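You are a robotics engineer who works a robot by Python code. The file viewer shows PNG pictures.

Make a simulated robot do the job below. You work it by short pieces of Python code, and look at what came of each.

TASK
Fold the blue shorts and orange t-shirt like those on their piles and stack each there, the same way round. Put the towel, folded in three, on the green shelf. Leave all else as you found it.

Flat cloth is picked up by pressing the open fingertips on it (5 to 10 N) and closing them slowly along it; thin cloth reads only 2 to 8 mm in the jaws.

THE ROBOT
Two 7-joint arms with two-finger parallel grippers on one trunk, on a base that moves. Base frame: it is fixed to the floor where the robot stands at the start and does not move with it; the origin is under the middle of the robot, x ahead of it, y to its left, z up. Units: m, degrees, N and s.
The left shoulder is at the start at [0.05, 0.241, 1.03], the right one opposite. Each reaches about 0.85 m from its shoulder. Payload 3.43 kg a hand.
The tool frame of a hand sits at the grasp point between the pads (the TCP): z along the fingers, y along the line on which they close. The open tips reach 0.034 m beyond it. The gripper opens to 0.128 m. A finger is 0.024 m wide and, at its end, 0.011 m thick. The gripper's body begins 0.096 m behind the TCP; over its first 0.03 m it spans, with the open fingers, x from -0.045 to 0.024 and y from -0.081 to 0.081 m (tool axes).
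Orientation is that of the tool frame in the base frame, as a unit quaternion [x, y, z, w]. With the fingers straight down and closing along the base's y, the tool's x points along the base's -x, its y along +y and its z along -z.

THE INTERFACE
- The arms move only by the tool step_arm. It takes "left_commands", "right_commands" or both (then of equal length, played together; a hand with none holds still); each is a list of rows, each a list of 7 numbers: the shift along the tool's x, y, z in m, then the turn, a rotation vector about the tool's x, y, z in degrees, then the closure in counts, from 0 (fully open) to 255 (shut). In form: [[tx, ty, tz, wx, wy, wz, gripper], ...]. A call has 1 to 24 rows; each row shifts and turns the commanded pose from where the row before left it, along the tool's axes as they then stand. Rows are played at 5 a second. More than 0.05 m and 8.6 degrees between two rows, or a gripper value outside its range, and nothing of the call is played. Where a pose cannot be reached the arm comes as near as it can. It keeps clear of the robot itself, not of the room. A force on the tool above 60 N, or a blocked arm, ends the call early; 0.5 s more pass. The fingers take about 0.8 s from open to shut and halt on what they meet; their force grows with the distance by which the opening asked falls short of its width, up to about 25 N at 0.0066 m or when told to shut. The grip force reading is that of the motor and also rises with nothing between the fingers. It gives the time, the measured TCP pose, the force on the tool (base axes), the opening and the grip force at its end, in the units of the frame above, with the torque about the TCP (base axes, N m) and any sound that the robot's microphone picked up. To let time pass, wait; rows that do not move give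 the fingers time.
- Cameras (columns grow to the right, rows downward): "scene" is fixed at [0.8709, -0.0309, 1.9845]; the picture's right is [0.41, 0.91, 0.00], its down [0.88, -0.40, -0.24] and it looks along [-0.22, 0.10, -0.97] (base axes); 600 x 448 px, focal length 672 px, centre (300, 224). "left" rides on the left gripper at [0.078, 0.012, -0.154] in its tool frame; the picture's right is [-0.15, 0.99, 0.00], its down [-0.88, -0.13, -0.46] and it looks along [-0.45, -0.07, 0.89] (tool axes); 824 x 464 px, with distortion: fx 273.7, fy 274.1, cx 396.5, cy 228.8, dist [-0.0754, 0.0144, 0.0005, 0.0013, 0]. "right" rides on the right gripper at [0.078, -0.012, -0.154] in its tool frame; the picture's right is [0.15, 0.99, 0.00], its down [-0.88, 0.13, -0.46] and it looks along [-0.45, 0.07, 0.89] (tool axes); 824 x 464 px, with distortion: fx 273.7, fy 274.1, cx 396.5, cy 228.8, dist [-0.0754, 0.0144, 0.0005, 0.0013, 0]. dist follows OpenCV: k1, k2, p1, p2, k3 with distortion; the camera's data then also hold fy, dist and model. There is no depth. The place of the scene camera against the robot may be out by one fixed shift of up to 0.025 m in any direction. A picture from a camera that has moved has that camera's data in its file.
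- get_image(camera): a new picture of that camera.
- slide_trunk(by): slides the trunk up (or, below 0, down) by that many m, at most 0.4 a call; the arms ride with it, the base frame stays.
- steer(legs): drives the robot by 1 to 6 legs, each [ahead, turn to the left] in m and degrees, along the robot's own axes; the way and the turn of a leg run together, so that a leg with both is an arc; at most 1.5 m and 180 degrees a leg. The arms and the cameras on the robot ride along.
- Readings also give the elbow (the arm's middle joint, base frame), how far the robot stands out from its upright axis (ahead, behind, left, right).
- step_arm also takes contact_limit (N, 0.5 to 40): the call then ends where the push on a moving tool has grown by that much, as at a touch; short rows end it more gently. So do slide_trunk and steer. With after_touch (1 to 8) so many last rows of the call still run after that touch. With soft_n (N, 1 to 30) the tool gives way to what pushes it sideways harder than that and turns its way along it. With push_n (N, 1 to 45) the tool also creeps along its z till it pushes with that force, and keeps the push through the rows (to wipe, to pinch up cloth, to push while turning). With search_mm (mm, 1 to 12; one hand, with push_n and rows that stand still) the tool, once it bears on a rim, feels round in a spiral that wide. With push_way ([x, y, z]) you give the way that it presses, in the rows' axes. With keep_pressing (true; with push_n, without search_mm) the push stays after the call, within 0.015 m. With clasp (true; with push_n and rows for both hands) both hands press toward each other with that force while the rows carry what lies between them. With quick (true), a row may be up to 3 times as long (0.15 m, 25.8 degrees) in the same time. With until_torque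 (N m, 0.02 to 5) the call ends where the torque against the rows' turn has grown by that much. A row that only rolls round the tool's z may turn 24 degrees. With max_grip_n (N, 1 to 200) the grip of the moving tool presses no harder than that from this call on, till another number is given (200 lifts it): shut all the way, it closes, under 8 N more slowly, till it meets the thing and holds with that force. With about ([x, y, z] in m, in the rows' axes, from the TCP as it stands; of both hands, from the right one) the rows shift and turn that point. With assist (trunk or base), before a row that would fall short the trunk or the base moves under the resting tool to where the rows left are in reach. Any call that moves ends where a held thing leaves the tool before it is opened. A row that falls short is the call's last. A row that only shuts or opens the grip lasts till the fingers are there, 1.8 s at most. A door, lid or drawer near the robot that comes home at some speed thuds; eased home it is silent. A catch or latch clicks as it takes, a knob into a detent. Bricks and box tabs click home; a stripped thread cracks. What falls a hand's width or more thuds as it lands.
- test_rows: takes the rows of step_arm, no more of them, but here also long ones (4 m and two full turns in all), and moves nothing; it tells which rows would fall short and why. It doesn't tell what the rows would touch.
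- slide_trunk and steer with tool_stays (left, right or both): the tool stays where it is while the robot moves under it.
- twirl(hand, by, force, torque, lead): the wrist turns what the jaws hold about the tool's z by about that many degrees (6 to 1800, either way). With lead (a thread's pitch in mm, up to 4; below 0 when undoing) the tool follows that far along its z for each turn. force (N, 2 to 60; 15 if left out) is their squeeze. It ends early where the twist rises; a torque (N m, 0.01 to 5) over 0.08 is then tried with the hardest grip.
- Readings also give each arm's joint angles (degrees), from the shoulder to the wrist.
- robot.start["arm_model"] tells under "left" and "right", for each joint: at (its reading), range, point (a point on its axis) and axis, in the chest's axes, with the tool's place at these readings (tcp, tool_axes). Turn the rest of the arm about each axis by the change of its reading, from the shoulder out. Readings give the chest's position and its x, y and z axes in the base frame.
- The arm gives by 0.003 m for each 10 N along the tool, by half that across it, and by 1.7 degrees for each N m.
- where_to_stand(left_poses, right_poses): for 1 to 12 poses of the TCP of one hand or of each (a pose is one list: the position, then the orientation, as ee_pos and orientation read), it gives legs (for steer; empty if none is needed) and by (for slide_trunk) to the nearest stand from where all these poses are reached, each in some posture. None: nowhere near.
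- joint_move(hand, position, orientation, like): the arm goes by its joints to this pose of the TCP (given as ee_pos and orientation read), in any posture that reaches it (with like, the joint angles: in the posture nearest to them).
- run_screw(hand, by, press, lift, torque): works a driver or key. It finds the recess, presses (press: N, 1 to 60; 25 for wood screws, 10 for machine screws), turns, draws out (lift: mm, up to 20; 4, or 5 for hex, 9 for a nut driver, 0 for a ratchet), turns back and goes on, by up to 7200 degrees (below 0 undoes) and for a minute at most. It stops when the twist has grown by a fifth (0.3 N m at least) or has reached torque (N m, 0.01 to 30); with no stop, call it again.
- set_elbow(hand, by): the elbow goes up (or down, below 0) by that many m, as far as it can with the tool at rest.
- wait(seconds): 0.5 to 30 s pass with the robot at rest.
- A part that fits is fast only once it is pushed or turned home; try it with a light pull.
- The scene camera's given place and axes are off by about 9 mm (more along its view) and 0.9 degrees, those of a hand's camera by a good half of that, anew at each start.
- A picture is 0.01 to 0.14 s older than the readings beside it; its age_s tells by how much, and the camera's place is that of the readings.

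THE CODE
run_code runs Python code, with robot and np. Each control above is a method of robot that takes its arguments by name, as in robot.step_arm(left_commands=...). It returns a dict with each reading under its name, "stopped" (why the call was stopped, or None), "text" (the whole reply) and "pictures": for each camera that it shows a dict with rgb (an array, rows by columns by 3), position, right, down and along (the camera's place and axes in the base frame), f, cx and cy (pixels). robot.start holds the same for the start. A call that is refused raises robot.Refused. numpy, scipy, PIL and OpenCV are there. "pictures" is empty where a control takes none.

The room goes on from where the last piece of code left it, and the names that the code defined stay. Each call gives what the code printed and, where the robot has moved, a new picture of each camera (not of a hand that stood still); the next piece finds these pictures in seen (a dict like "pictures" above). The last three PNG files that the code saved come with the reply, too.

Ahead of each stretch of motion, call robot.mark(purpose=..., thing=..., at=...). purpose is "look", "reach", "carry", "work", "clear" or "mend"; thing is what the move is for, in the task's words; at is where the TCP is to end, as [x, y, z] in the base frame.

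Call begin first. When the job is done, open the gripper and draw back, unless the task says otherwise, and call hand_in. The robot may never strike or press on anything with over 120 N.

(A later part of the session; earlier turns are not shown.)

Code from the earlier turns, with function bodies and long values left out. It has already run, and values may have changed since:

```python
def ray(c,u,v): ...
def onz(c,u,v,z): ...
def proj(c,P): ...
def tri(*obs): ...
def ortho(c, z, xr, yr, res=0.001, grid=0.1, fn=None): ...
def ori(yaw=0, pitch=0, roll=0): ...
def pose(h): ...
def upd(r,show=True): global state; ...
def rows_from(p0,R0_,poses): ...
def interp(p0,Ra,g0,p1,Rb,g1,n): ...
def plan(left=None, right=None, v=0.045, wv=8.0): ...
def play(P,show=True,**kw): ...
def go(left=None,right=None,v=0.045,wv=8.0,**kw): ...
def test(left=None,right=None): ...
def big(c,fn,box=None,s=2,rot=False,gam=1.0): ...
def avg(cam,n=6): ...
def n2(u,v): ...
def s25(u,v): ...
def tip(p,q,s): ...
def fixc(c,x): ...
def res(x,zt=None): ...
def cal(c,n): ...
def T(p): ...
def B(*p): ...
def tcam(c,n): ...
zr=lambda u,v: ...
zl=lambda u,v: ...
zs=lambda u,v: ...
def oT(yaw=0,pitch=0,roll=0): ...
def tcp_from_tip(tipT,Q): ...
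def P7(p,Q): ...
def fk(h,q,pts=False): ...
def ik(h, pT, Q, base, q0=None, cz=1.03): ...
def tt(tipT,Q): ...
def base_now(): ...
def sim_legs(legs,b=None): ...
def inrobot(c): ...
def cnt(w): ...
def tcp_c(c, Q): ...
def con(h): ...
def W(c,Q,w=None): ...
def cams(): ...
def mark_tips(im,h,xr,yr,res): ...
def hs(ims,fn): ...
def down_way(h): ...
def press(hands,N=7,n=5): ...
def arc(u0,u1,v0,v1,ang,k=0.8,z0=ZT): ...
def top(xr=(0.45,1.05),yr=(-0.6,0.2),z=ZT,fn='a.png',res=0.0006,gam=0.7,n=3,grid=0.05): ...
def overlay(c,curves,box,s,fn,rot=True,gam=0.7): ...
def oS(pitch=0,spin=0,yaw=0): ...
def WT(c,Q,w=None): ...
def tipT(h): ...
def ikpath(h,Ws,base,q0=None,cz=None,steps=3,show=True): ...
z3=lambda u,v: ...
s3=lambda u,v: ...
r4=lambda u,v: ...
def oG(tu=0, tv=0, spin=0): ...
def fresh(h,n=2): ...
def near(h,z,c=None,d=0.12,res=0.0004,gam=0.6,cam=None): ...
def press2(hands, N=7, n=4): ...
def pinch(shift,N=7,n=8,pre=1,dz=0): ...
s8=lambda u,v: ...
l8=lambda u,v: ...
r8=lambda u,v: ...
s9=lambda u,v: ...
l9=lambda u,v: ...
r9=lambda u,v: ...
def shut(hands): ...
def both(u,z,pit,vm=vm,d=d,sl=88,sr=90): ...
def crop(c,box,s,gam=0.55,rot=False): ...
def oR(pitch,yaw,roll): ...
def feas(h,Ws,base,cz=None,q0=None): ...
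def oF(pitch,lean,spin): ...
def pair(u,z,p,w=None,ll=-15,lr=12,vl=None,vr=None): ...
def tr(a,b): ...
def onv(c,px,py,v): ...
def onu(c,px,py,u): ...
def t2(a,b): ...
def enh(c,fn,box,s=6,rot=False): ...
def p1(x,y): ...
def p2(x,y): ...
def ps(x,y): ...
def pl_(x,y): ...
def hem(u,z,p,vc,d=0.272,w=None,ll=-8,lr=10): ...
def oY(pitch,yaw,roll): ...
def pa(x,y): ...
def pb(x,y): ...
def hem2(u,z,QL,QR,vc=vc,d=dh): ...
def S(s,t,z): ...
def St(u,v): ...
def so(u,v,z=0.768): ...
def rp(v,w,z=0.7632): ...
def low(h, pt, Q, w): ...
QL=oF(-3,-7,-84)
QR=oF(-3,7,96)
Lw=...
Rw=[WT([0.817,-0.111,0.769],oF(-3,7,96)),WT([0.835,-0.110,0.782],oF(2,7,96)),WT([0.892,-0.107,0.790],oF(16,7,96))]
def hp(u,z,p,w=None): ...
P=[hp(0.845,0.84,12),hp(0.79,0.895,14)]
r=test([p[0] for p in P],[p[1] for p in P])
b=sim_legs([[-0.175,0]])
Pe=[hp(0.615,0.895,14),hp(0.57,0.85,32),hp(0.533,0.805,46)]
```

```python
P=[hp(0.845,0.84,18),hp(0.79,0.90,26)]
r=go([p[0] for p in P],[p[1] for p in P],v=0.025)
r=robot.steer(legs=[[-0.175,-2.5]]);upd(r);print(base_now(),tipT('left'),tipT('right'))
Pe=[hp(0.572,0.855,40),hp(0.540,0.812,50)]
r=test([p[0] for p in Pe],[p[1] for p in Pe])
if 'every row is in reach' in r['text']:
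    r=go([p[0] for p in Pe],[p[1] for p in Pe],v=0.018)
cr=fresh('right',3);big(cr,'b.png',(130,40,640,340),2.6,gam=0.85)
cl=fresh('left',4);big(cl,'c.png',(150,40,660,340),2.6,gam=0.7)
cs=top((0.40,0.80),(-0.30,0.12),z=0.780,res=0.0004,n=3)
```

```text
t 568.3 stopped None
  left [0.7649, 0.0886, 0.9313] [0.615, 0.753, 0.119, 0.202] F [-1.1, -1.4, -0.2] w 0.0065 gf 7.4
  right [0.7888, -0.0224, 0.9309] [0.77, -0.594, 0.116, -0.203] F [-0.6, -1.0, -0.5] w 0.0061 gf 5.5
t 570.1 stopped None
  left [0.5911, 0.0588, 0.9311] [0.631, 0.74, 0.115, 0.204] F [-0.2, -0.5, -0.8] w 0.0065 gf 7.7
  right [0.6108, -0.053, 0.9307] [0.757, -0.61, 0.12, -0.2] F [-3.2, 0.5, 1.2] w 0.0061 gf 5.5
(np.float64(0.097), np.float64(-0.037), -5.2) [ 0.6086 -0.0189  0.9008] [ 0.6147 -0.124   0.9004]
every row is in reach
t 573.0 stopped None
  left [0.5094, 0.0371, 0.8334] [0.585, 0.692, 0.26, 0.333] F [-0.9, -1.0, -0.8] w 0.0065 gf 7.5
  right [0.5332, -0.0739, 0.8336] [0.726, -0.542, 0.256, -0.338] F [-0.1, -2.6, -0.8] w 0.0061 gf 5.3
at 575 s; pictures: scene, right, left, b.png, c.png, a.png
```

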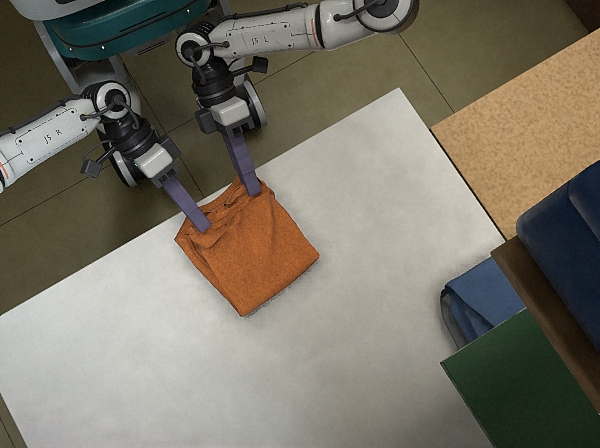

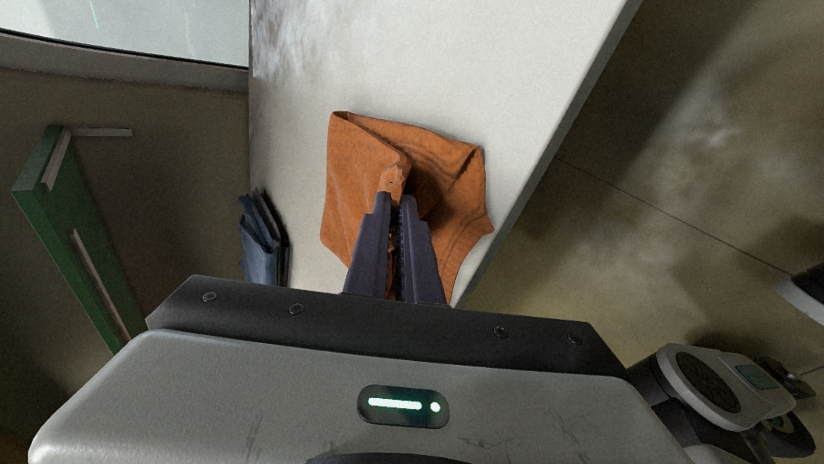

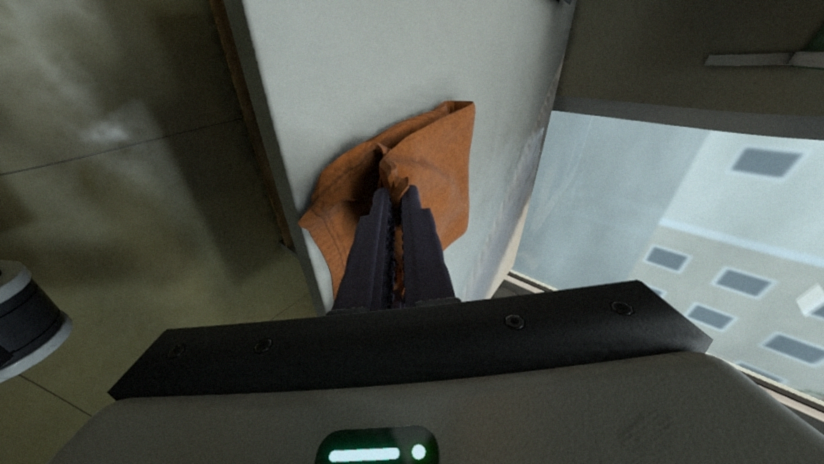

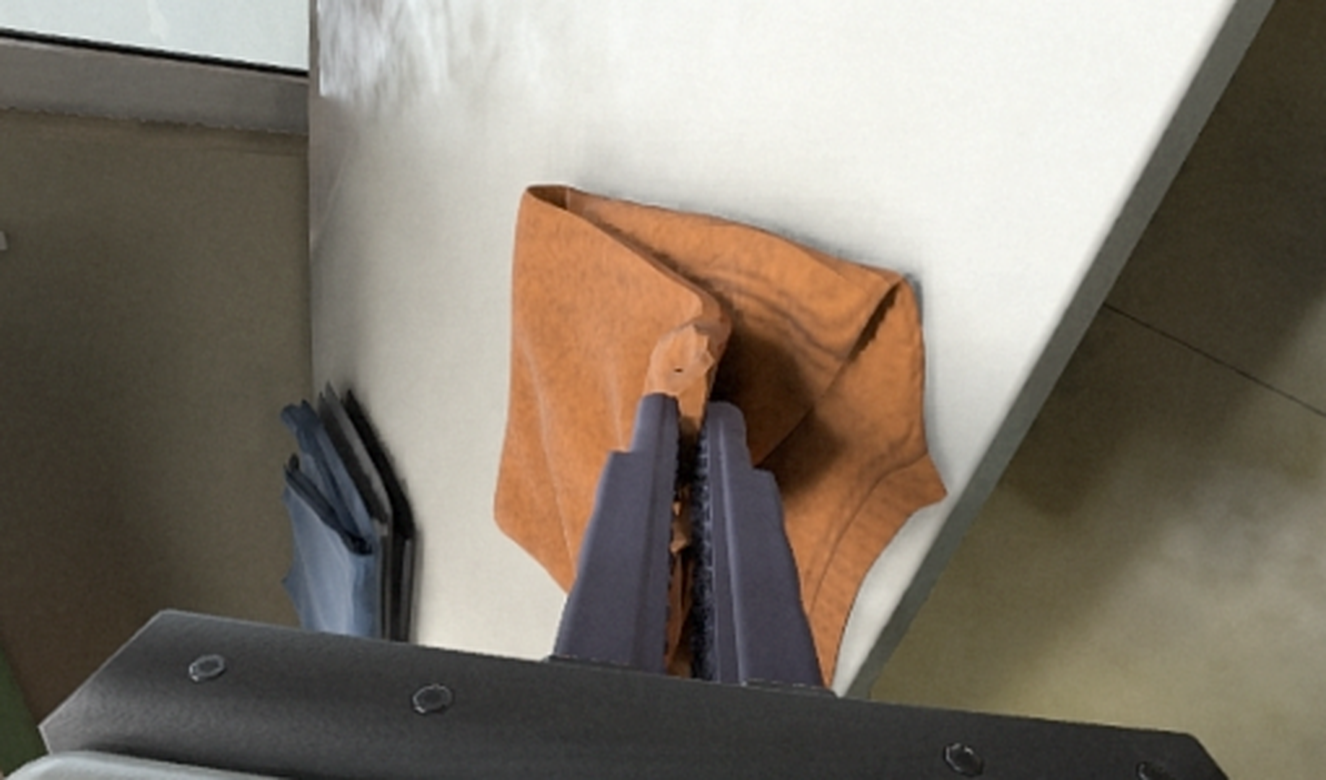

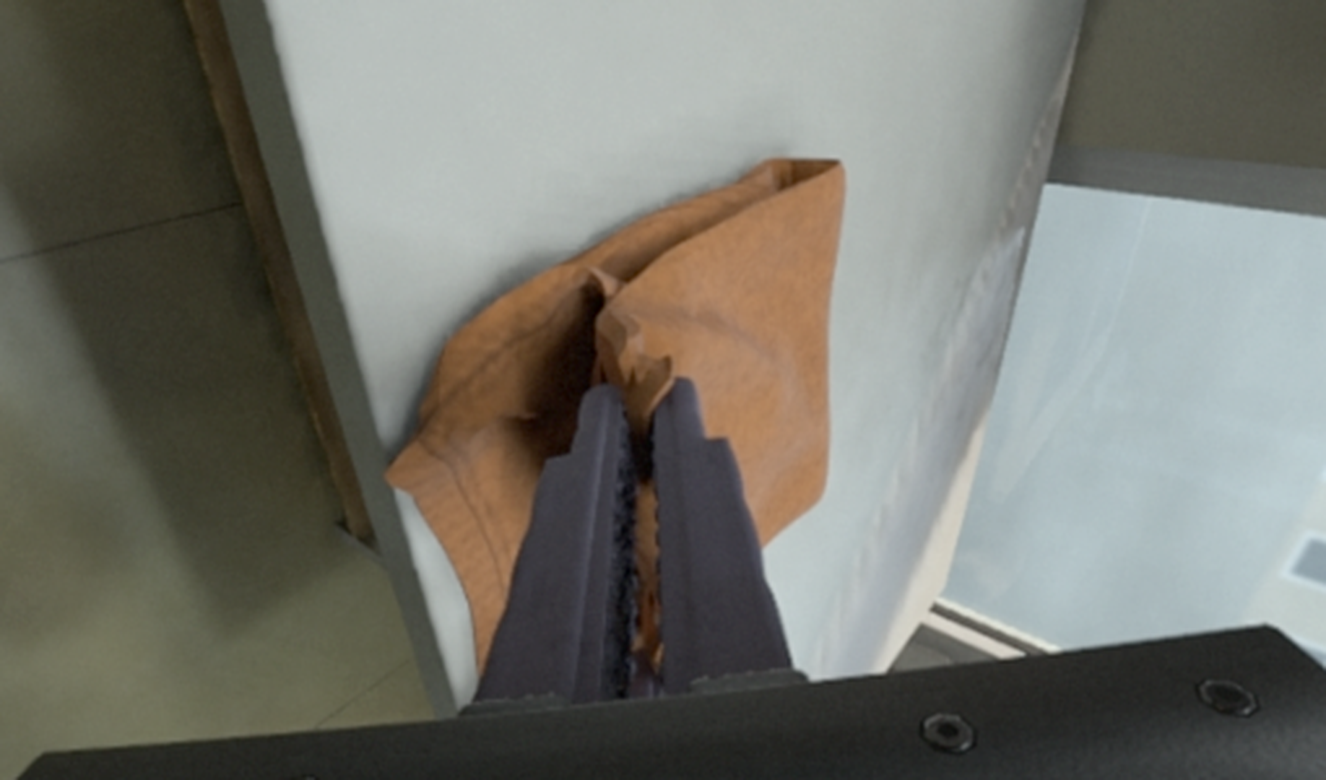

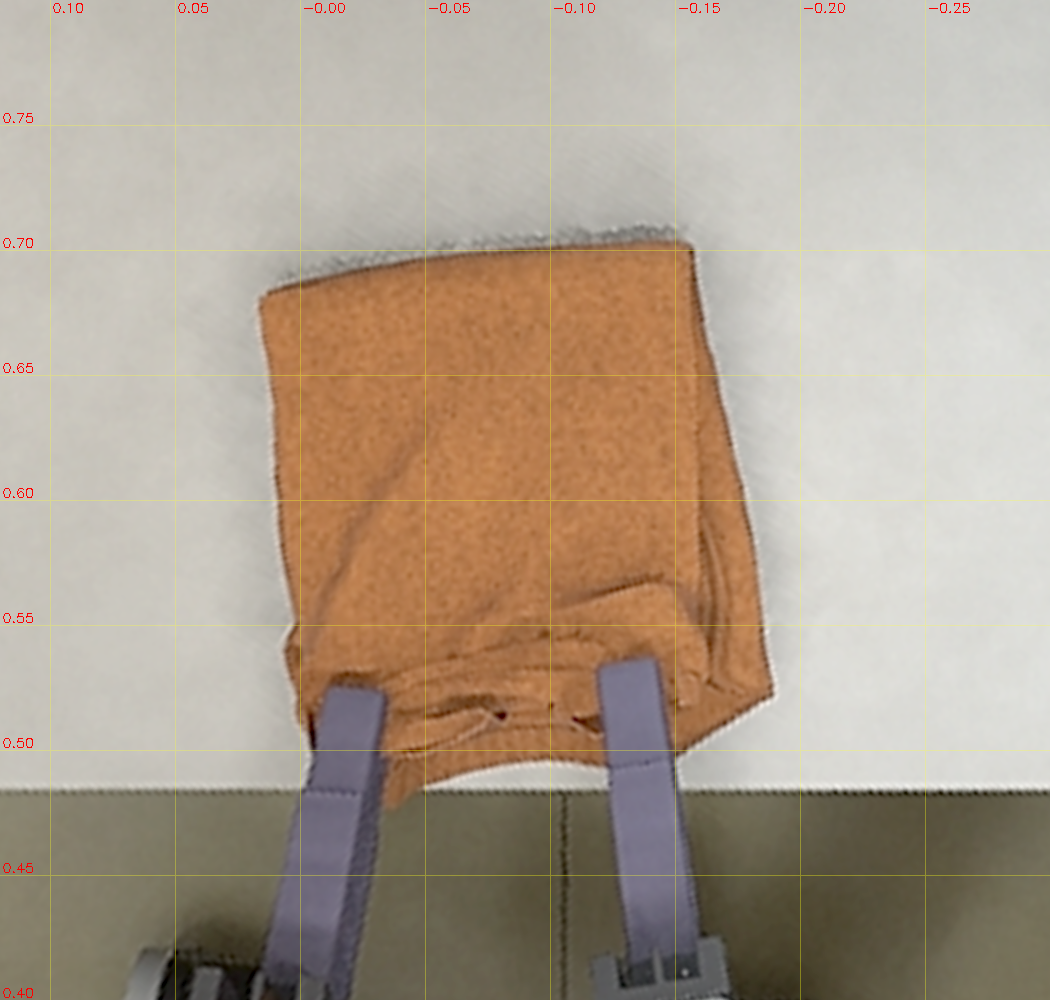

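```python
def hq(u,z,p,w=None,dv=-0.010):
    a=hp(u,z,p,w);return tuple((x[0]+B(0,dv,0),x[1],x[2]) for x in a)
P=[hq(0.536,0.802,54),hq(0.536,0.806,54,0.022),hq(0.533,0.807,54,0.026),hq(0.49,0.815,54,0.03)]
Lw=[p[0] for p in P]+[WT([0.49,0.03,0.88],oF(35,-12,-84),0.05)]
Rw=[p[1] for p in P]+[WT([0.50,-0.20,0.88],oF(35,12,96),0.06)]
r=test(Lw,Rw)
if 'every row is in reach' in r['text']:
    robot.mark(purpose='clear',thing='orange t-shirt',at=list(map(float,B(0.48,-0.2,0.90))))
    r=go(Lw,Rw,v=[0.008,0.002,0.002,0.012,0.035])
    cr=fresh('right',3);big(cr,'b.png',(130,40,640,340),2.6,gam=0.85)
    cl=fresh('left',4);big(cl,'c.png',(150,40,660,340),2.6,gam=0.7)
    cs=top((0.40,0.80),(-0.30,0.12),z=0.780,res=0.0004,n=4)
```

```text
left hand would fall short: row 5 (row 5: joint 4 at its end (1 is at the shoulder); short by 0.048 m and 9.0 degrees; the last pose is in reach with the trunk moved by 0.1 m; with assist the robot looks for a place from which the rows are in reach)
right hand would fall short: row 5 (row 5: joint 4 at its end (1 is at the shoulder); short by 0.067 m and 14.0 degrees; another posture of the arm reaches the last pose; with assist the robot looks for a place from which the rows are in reach)
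at 579 s; pictures: scene
```

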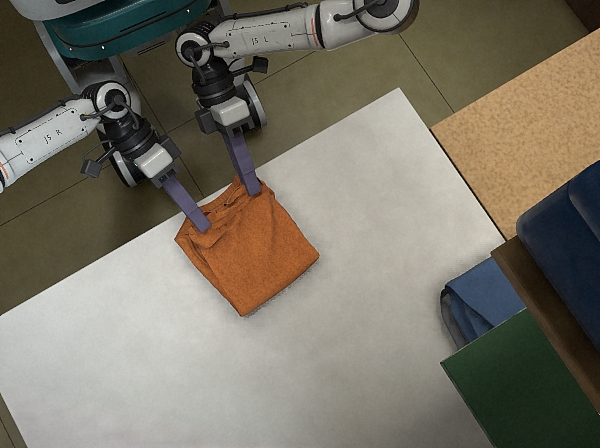

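```python
P=[hq(0.536,0.802,54),hq(0.536,0.806,54,0.022),hq(0.533,0.807,54,0.026),hq(0.495,0.815,50,0.03)]
Lw=[p[0] for p in P]+[WT([0.52,-0.01,0.865],oF(32,-9,-84),0.04),WT([0.63,0.07,0.88],oF(10,-9,-84),0.048)]
Rw=[p[1] for p in P]+[WT([0.53,-0.17,0.865],oF(30,9,96),0.04),WT([0.60,-0.28,0.90],oF(14,12,96),0.05)]
r=test(Lw,Rw)
if 'every row is in reach' in r['text']:
    robot.mark(purpose='clear',thing='orange t-shirt',at=list(map(float,B(0.6,-0.28,0.93))))
    r=go(Lw,Rw,v=[0.008,0.002,0.002,0.012,0.03,0.04])
    cr=fresh('right',3);big(cr,'b.png',(130,40,640,340),2.6,gam=0.85)
    cl=fresh('left',4);big(cl,'c.png',(100,40,610,340),2.6,gam=0.7)
    cs=top((0.40,0.80),(-0.30,0.12),z=0.780,res=0.0004,n=4)
```

```text
every row is in reach
t 587.2 stopped None
  left [0.6094, 0.1507, 0.9137] [0.622, 0.774, 0.009, 0.12] F [-0.6, 0.5, -1.0] w 0.0486 gf 0.2
  right [0.6226, -0.2128, 0.9317] [0.78, -0.604, 0.009, -0.161] F [-0.9, 0.4, -0.2] w 0.0507 gf 0.0
at 587 s; pictures: scene, right, left, b.png, c.png, a.png
```

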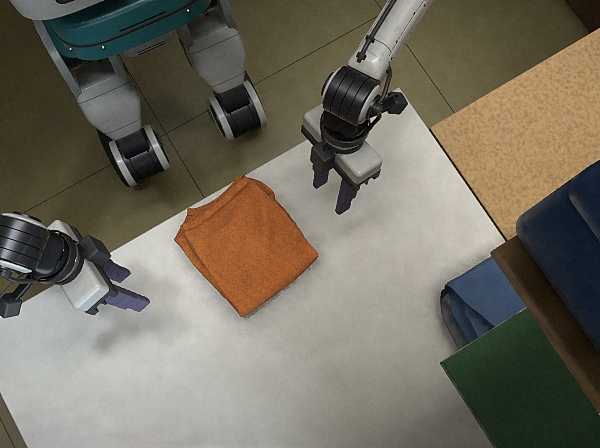

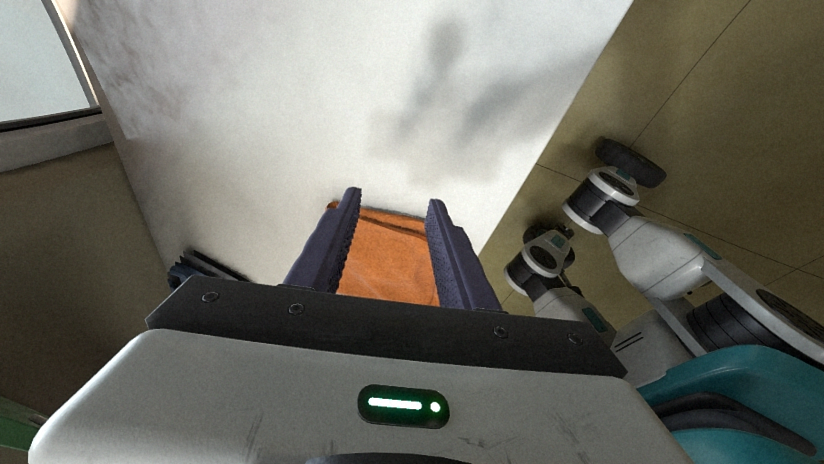

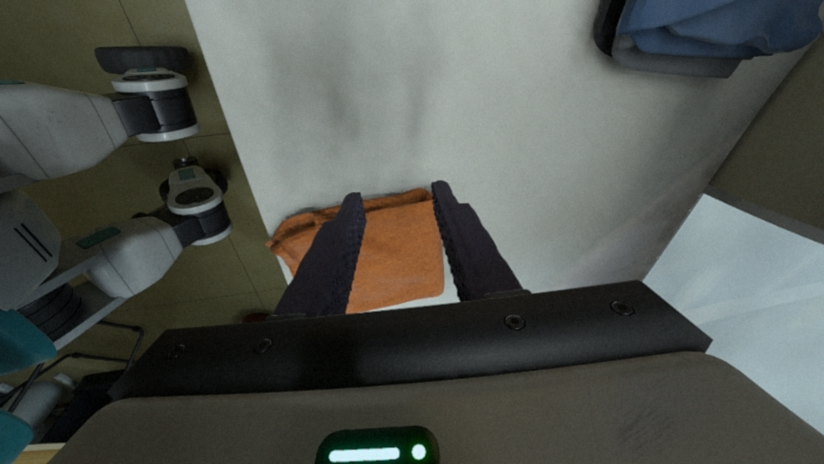

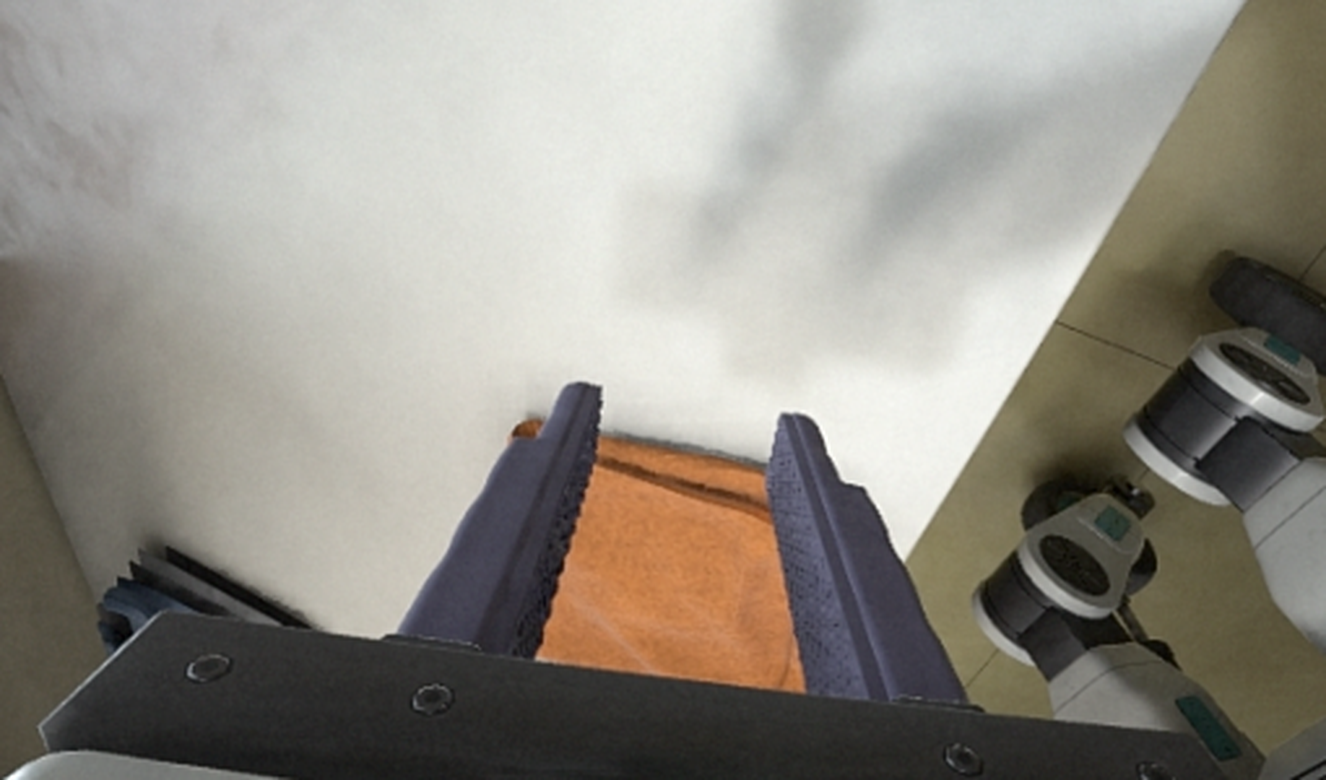

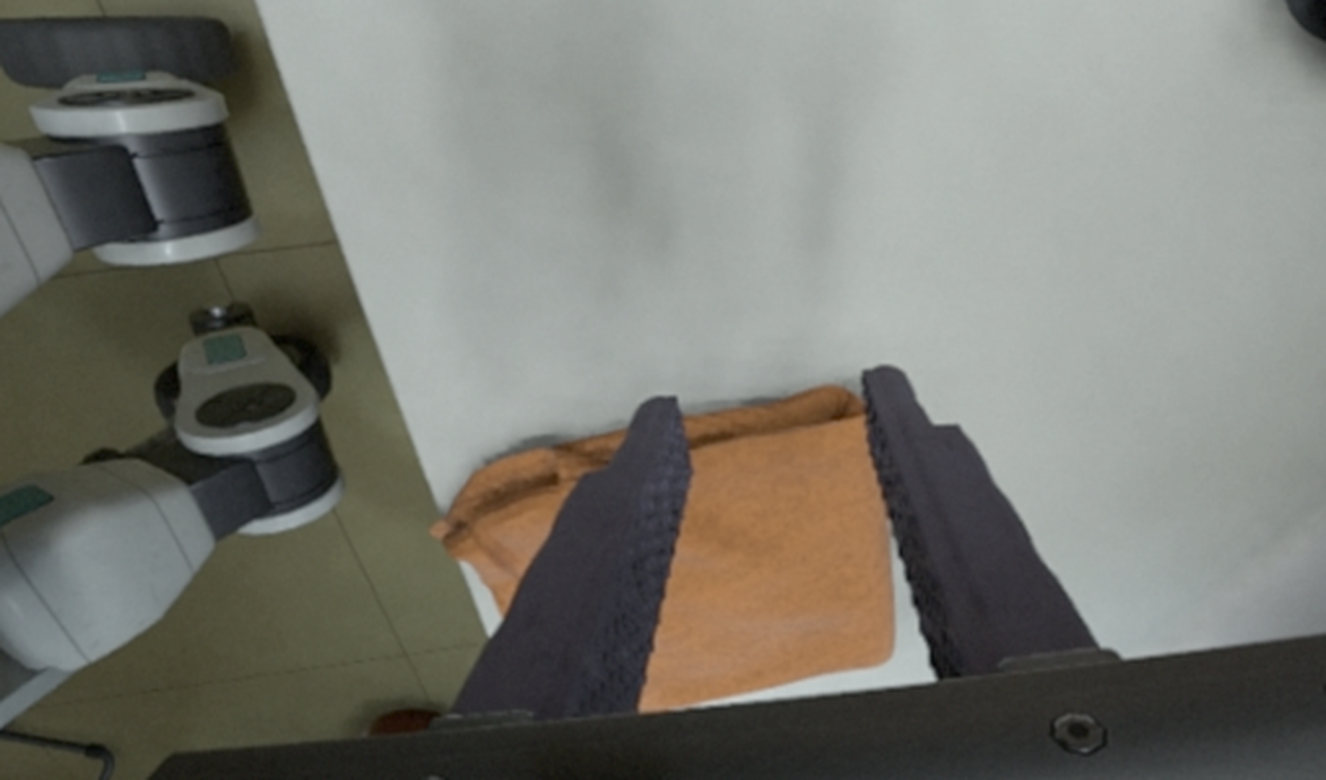

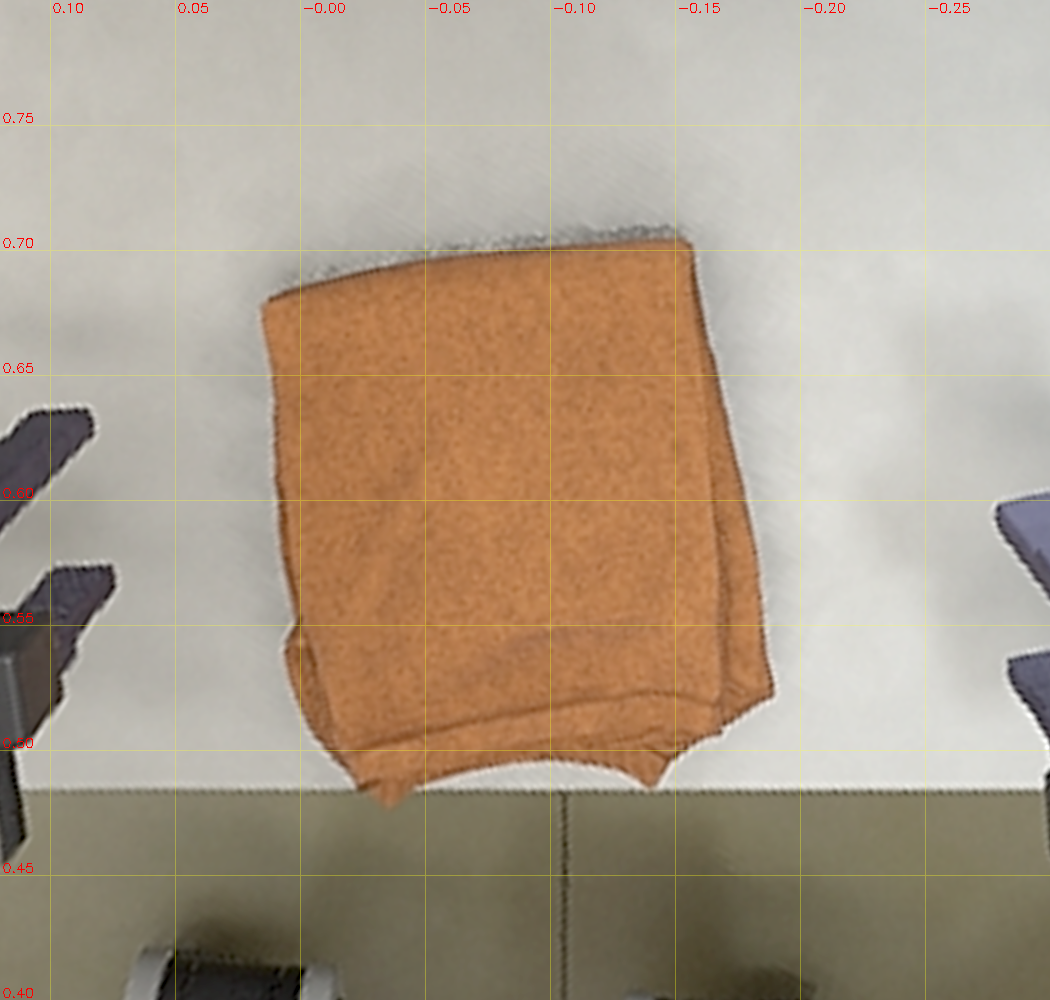

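```python
QL=oF(-5,-5,-83)
Lw=[W([0.685,-0.04,0.835],oF(-2,-6,-83),0.05),W([0.694,-0.069,0.80],QL,0.05),W([0.694,-0.069,0.769],QL,0.05)]
r=test(Lw,None);ikpath('left',Lw,base_now())
```

```text
every row is in reach
left [ 0.687 -0.042  0.869] [ 88.   7. -91.  48.  95. -85. -36.] 0.0 0.0 [0.48 0.19 1.12] [ 0.7  -0.02  1.1 ]
left [ 0.698 -0.071  0.834] [ 84. -11. -91.  16.  95. -86. -51.] 0.0 0.0 [0.46 0.09 1.1 ] [ 0.72 -0.05  1.07]
left [ 0.698 -0.071  0.803] [ 81. -15. -95.   8.  99. -83. -56.] 1.3 0.2 [0.44 0.07 1.08] [ 0.72 -0.05  1.04]
at 587 s; pictures: scene
```

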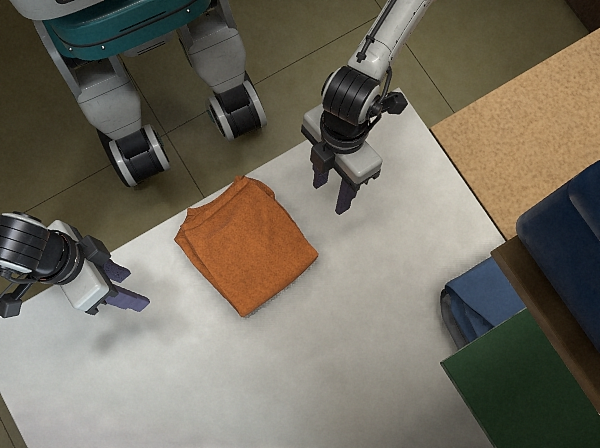

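```python
print([onz(cs,x,y,0.1).round(3) for x,y in ((141,155),(237,105),(125,182),(262,125))],base_now())
robot.mark(purpose='reach',thing='orange t-shirt',at=list(map(float,B(0.694,-0.07,0.80))))
r=robot.steer(legs=[[0.075,0]]);upd(r);print(base_now(),tipT('left'),tipT('right'))
Lw=[W([0.697,-0.045,0.83],oF(-2,-6,-83),0.05),W([0.694,-0.069,0.80],QL,0.05),W([0.694,-0.069,0.770],QL,0.05)]
r=test(Lw,None)
if 'every row is in reach' in r['text']:
    r=go(Lw,None,v=[0.035,0.02,0.01])
    cl=fresh('left',4);big(cl,'c.png',(230,40,570,280),4,gam=0.7);print(con('left'))
```

```text
[array([ 0.062, -0.177,  0.1  ]), array([0.072, 0.138, 0.1  ]), array([ 0.111, -0.255,  0.1  ]), array([0.164, 0.169, 0.1  ])] (np.float64(0.093), np.float64(-0.036), -5.3)
t 588.4 stopped None
  left [0.6824, 0.1543, 0.9132] [0.621, 0.774, 0.008, 0.121] F [0.4, 1.0, -1.4] w 0.0486 gf 0.1
  right [0.6963, -0.2091, 0.9314] [0.781, -0.604, 0.01, -0.161] F [0.1, -0.5, -1.7] w 0.0507 gf 0.0
(np.float64(0.165), np.float64(-0.042), -5.2) [0.7023 0.064  0.8802] [ 0.6735 -0.2857  0.8992]
every row is in reach
t 591.2 stopped None
  left [0.6999, 0.0164, 0.8046] [0.612, 0.788, -0.062, -0.003] F [0.2, 1.2, -0.5] w 0.0486 gf 0.1
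  right [0.6964, -0.2091, 0.9318] [0.781, -0.604, 0.01, -0.161] F [-1.7, -1.5, -1.6] w 0.0507 gf 0.1
[ 0.693  -0.0681  0.7706]
at 591 s; pictures: scene, right, left, c.png
```

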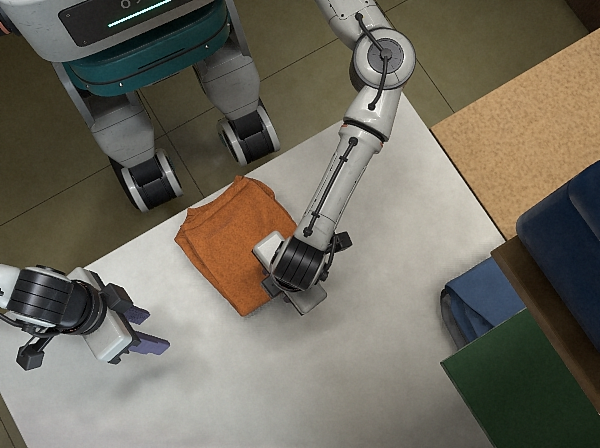

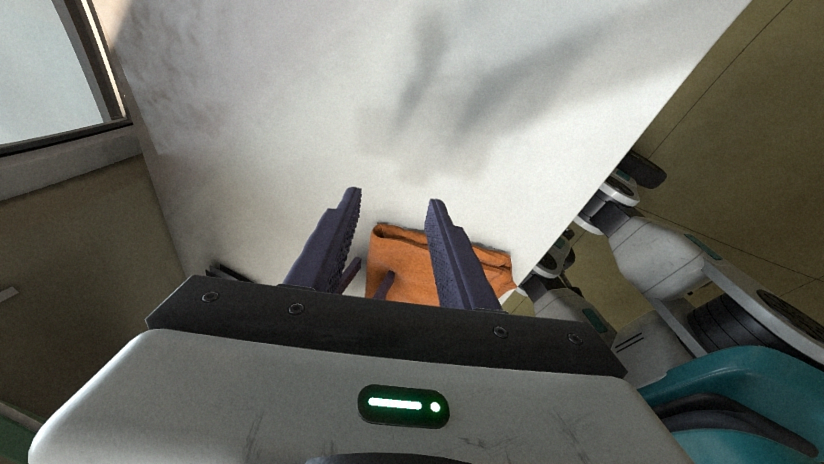

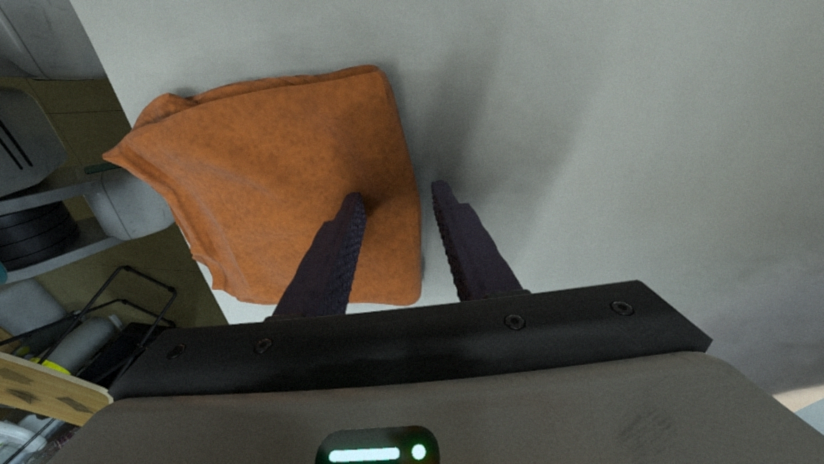

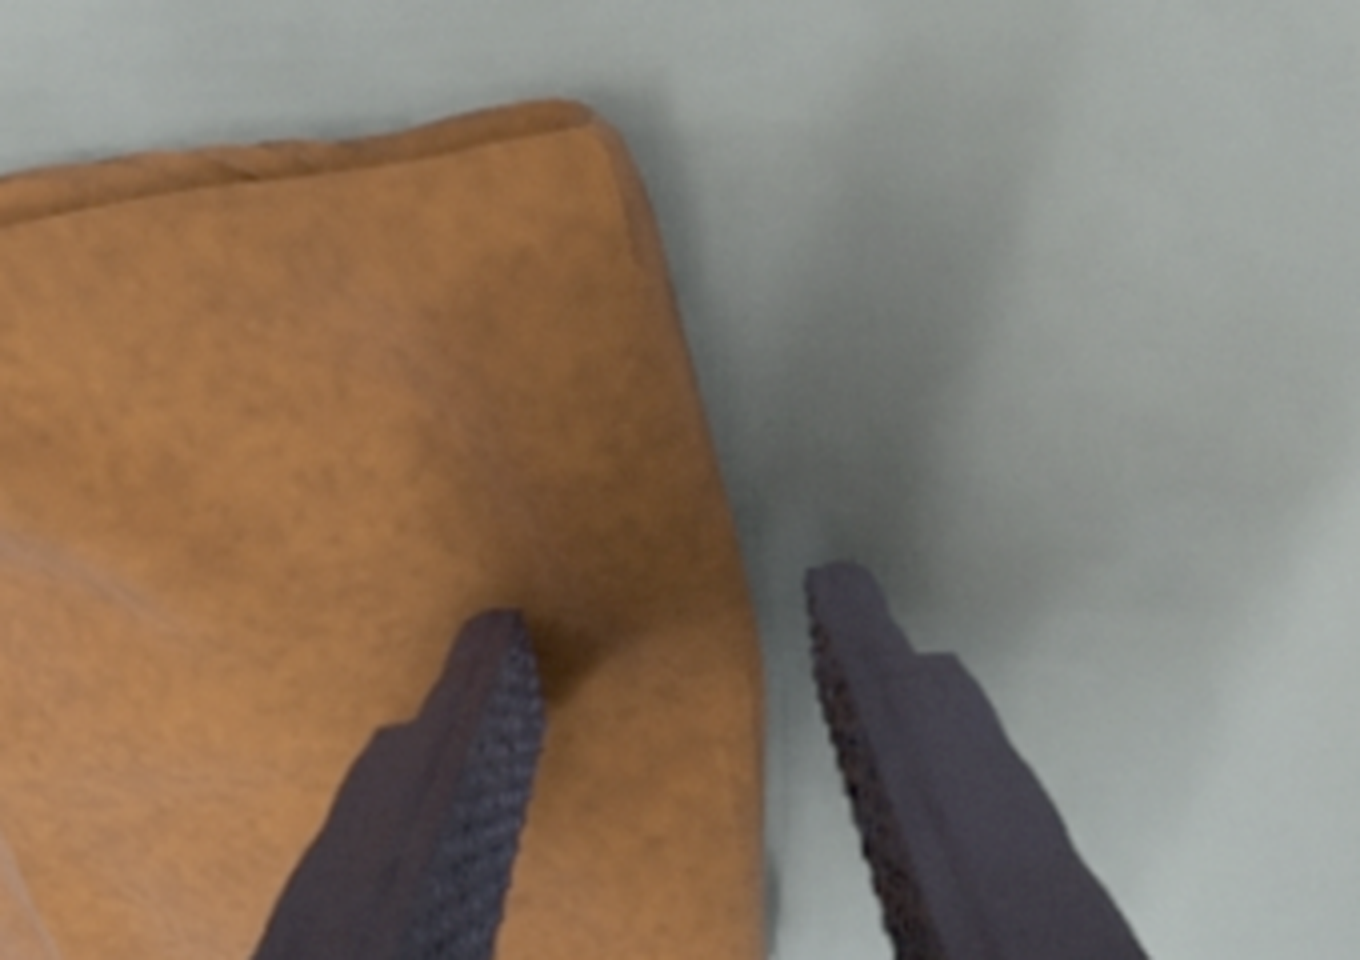

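```python
r=pinch({'left':-0.017},N=6,n=7,pre=3)
p=tipT('left')
robot.mark(purpose='carry',thing='orange t-shirt',at=list(map(float,B(0.825,0.946,0.86))))
r=go([WT([p[0],p[1],p[2]+0.004],QL),WT([p[0]-0.025,p[1]-0.003,0.82],oF(-10,-5,-83))],None,v=[0.002,0.014])
cl=fresh('left',4);big(cl,'c.png',(80,40,570,340),2.8,gam=0.7)
cr=fresh('right',3);big(cr,'b.png',(330,180,540,320),6,gam=0.85)
```

```text
t 593.8 stopped None
  left [0.6856, 0.0113, 0.8008] [0.613, 0.788, -0.061, 0.001] F [1.4, 0.8, 6.5] w 0.0075 gf 8.2
  right [0.6961, -0.2091, 0.932] [0.781, -0.604, 0.01, -0.161] F [-1.4, -1.5, -1.4] w 0.0507 gf 0.0
[array([ 0.6789, -0.0758,  0.7671])]
t 595.8 stopped None
  left [0.6624, 0.0059, 0.8501] [0.609, 0.787, -0.093, -0.033] F [0.4, 1.7, -1.6] w 0.0065 gf 5.4
  right [0.6965, -0.2091, 0.9318] [0.781, -0.604, 0.01, -0.161] F [-1.6, -1.5, -1.5] w 0.0507 gf 0.1
at 596 s; pictures: scene, left, c.png, b.png
```

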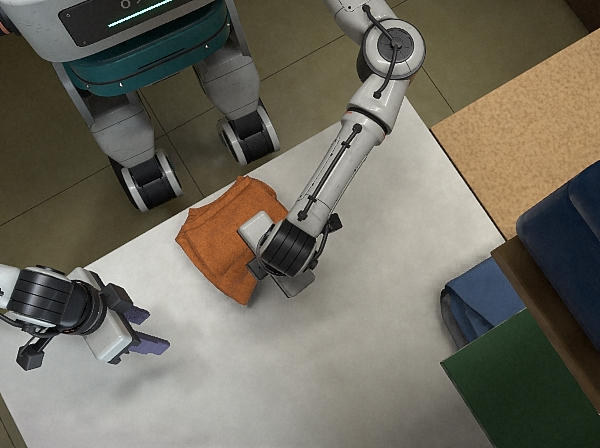

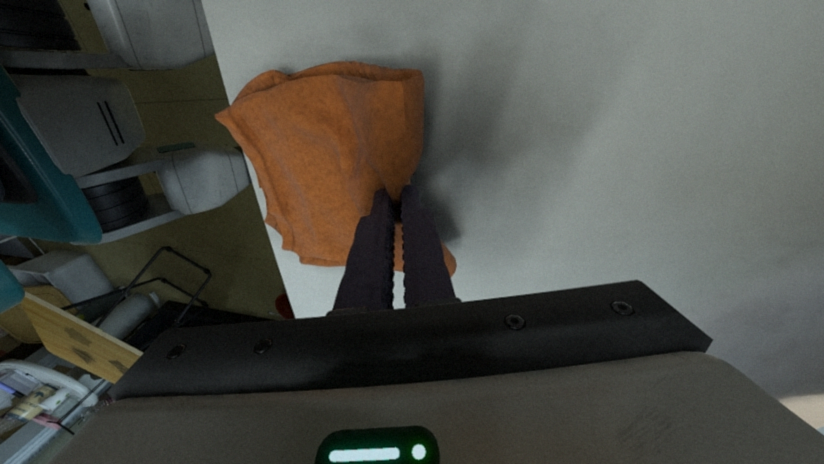

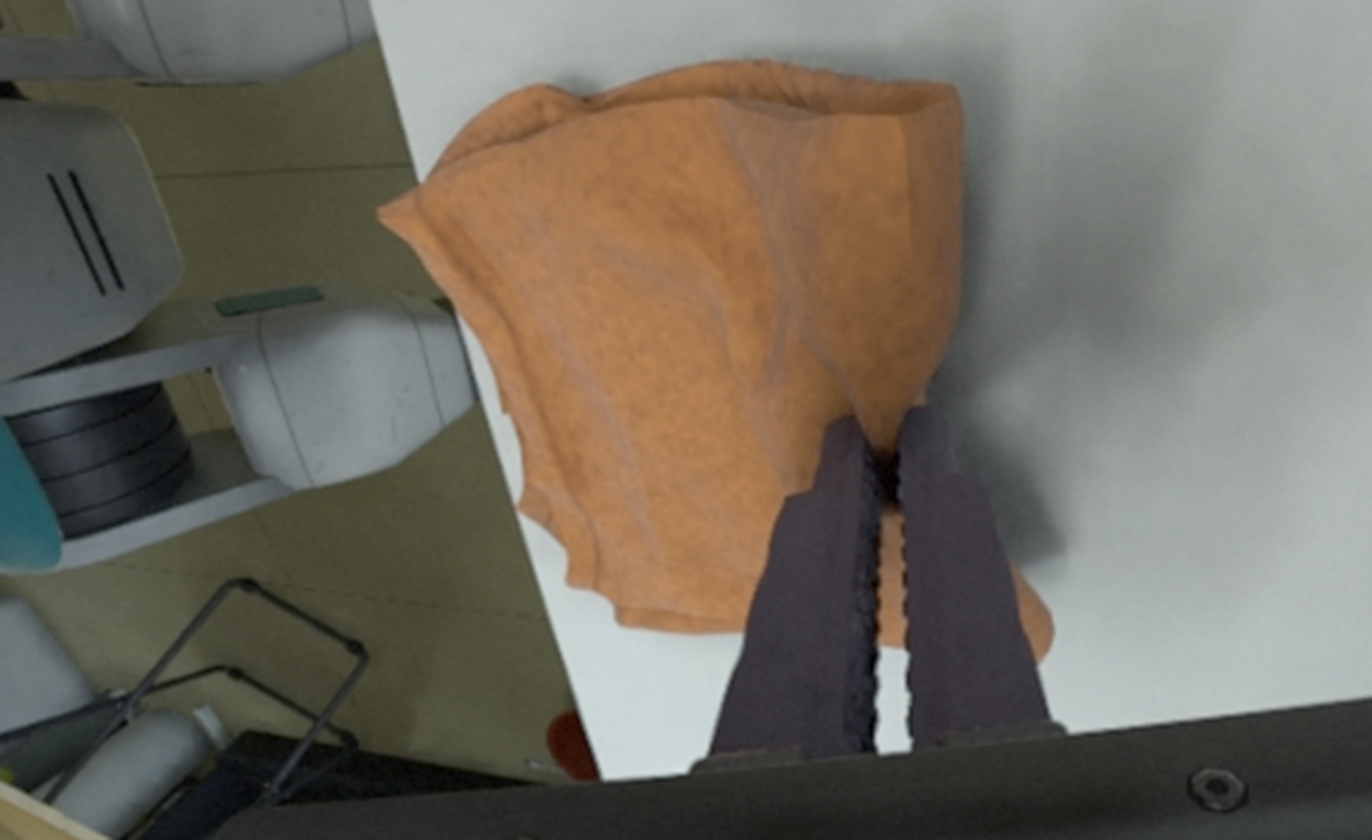

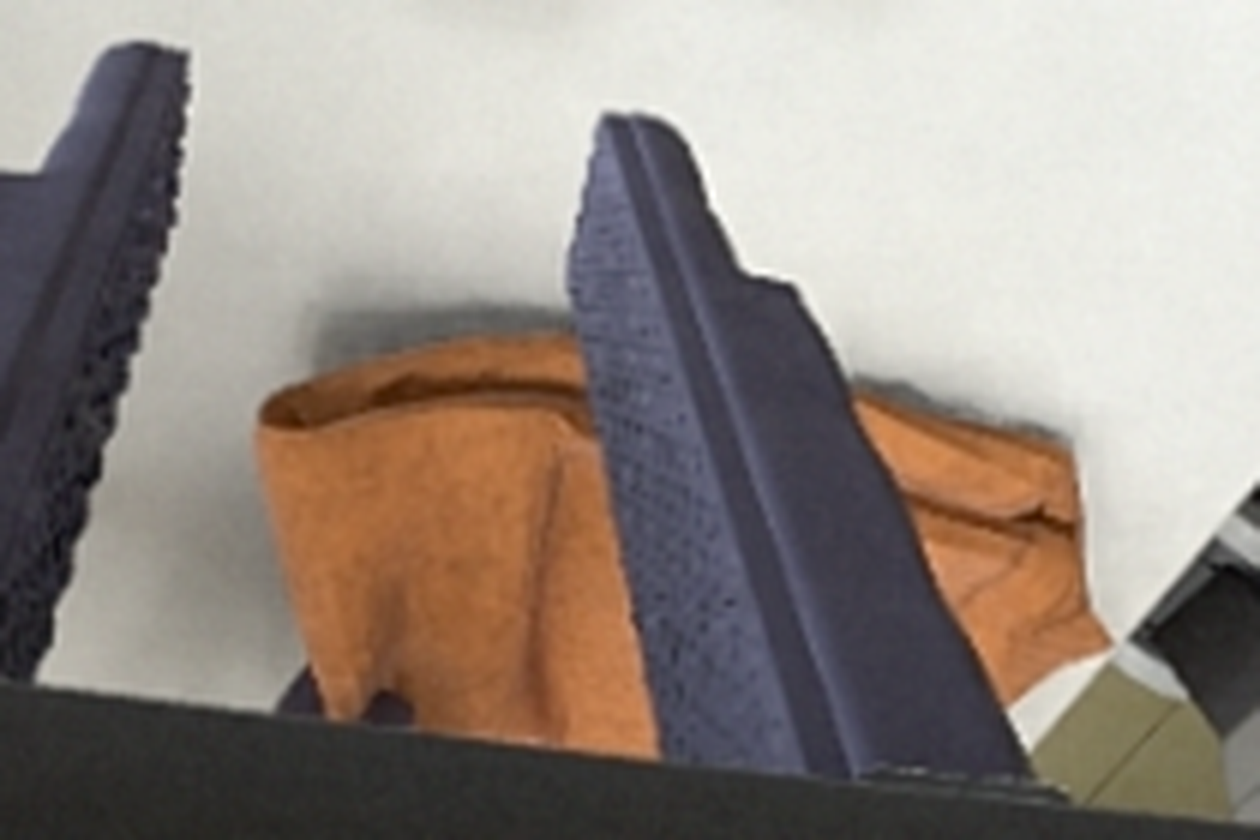

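```python
Lw=[WT([0.61,-0.083,0.89],oF(-8,-4,-83)),WT([0.585,-0.075,0.98],oF(-3,-2,-83)),WT([0.60,-0.04,1.04],oF(0,0,-70)),WT([0.63,0.05,1.06],oF(0,0,5)),WT([0.64,0.12,1.06],oF(0,0,85))]
r=test(Lw,None);ikpath('left',Lw,base_now())
if 'every row is in reach' in r['text']:
    r=go(Lw,None,v=[0.025,0.025,0.025,0.02,0.02],wv=7.5)
    cl=fresh('left',4);big(cl,'c.png',(150,40,640,340),2.8,gam=0.7)
    cr=fresh('right',3)
    cs=tcam(avg('scene',3),'scene');big(cs,'a.png',(250,60,450,260),5,gam=0.8)
```

```text
every row is in reach
left [ 0.615 -0.081  0.924] [ 92.  13. -88.  82. 100. -91.  -8.] 0.0 0.0 [0.55 0.22 1.14] [ 0.65 -0.06  1.16]
left [ 0.587 -0.074  1.014] [102.  14. -83.  89. 105. -98.  -0.] 0.0 0.0 [0.54 0.22 1.19] [ 0.6  -0.07  1.25]
left [ 0.6   -0.04   1.074] [ 109.   17.  -82.   87.  108. -104.    9.] 0.0 0.0 [0.53 0.24 1.23] [ 0.6  -0.04  1.31]
left [0.63  0.05  1.094] [ 116.   30.  -89.   89.  112. -104.   72.] 0.0 0.0 [0.5  0.31 1.25] [0.63 0.05 1.33]
left [0.64  0.12  1.094] [ 123.   39.  -99.   91.  115. -101.  142.] 0.0 0.0 [0.47 0.36 1.26] [0.64 0.12 1.33]
t 603.1 stopped None
  left [0.6194, 0.1982, 1.0934] [0.72, -0.694, 0.001, 0.0] F [0.5, 0.8, -1.2] w 0.0054 gf 3.8
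  right [0.6964, -0.2091, 0.9318] [0.781, -0.604, 0.01, -0.161] F [-0.5, -1.0, -0.3] w 0.0507 gf 0.0
at 605 s; pictures: scene, left, c.png, a.png
```

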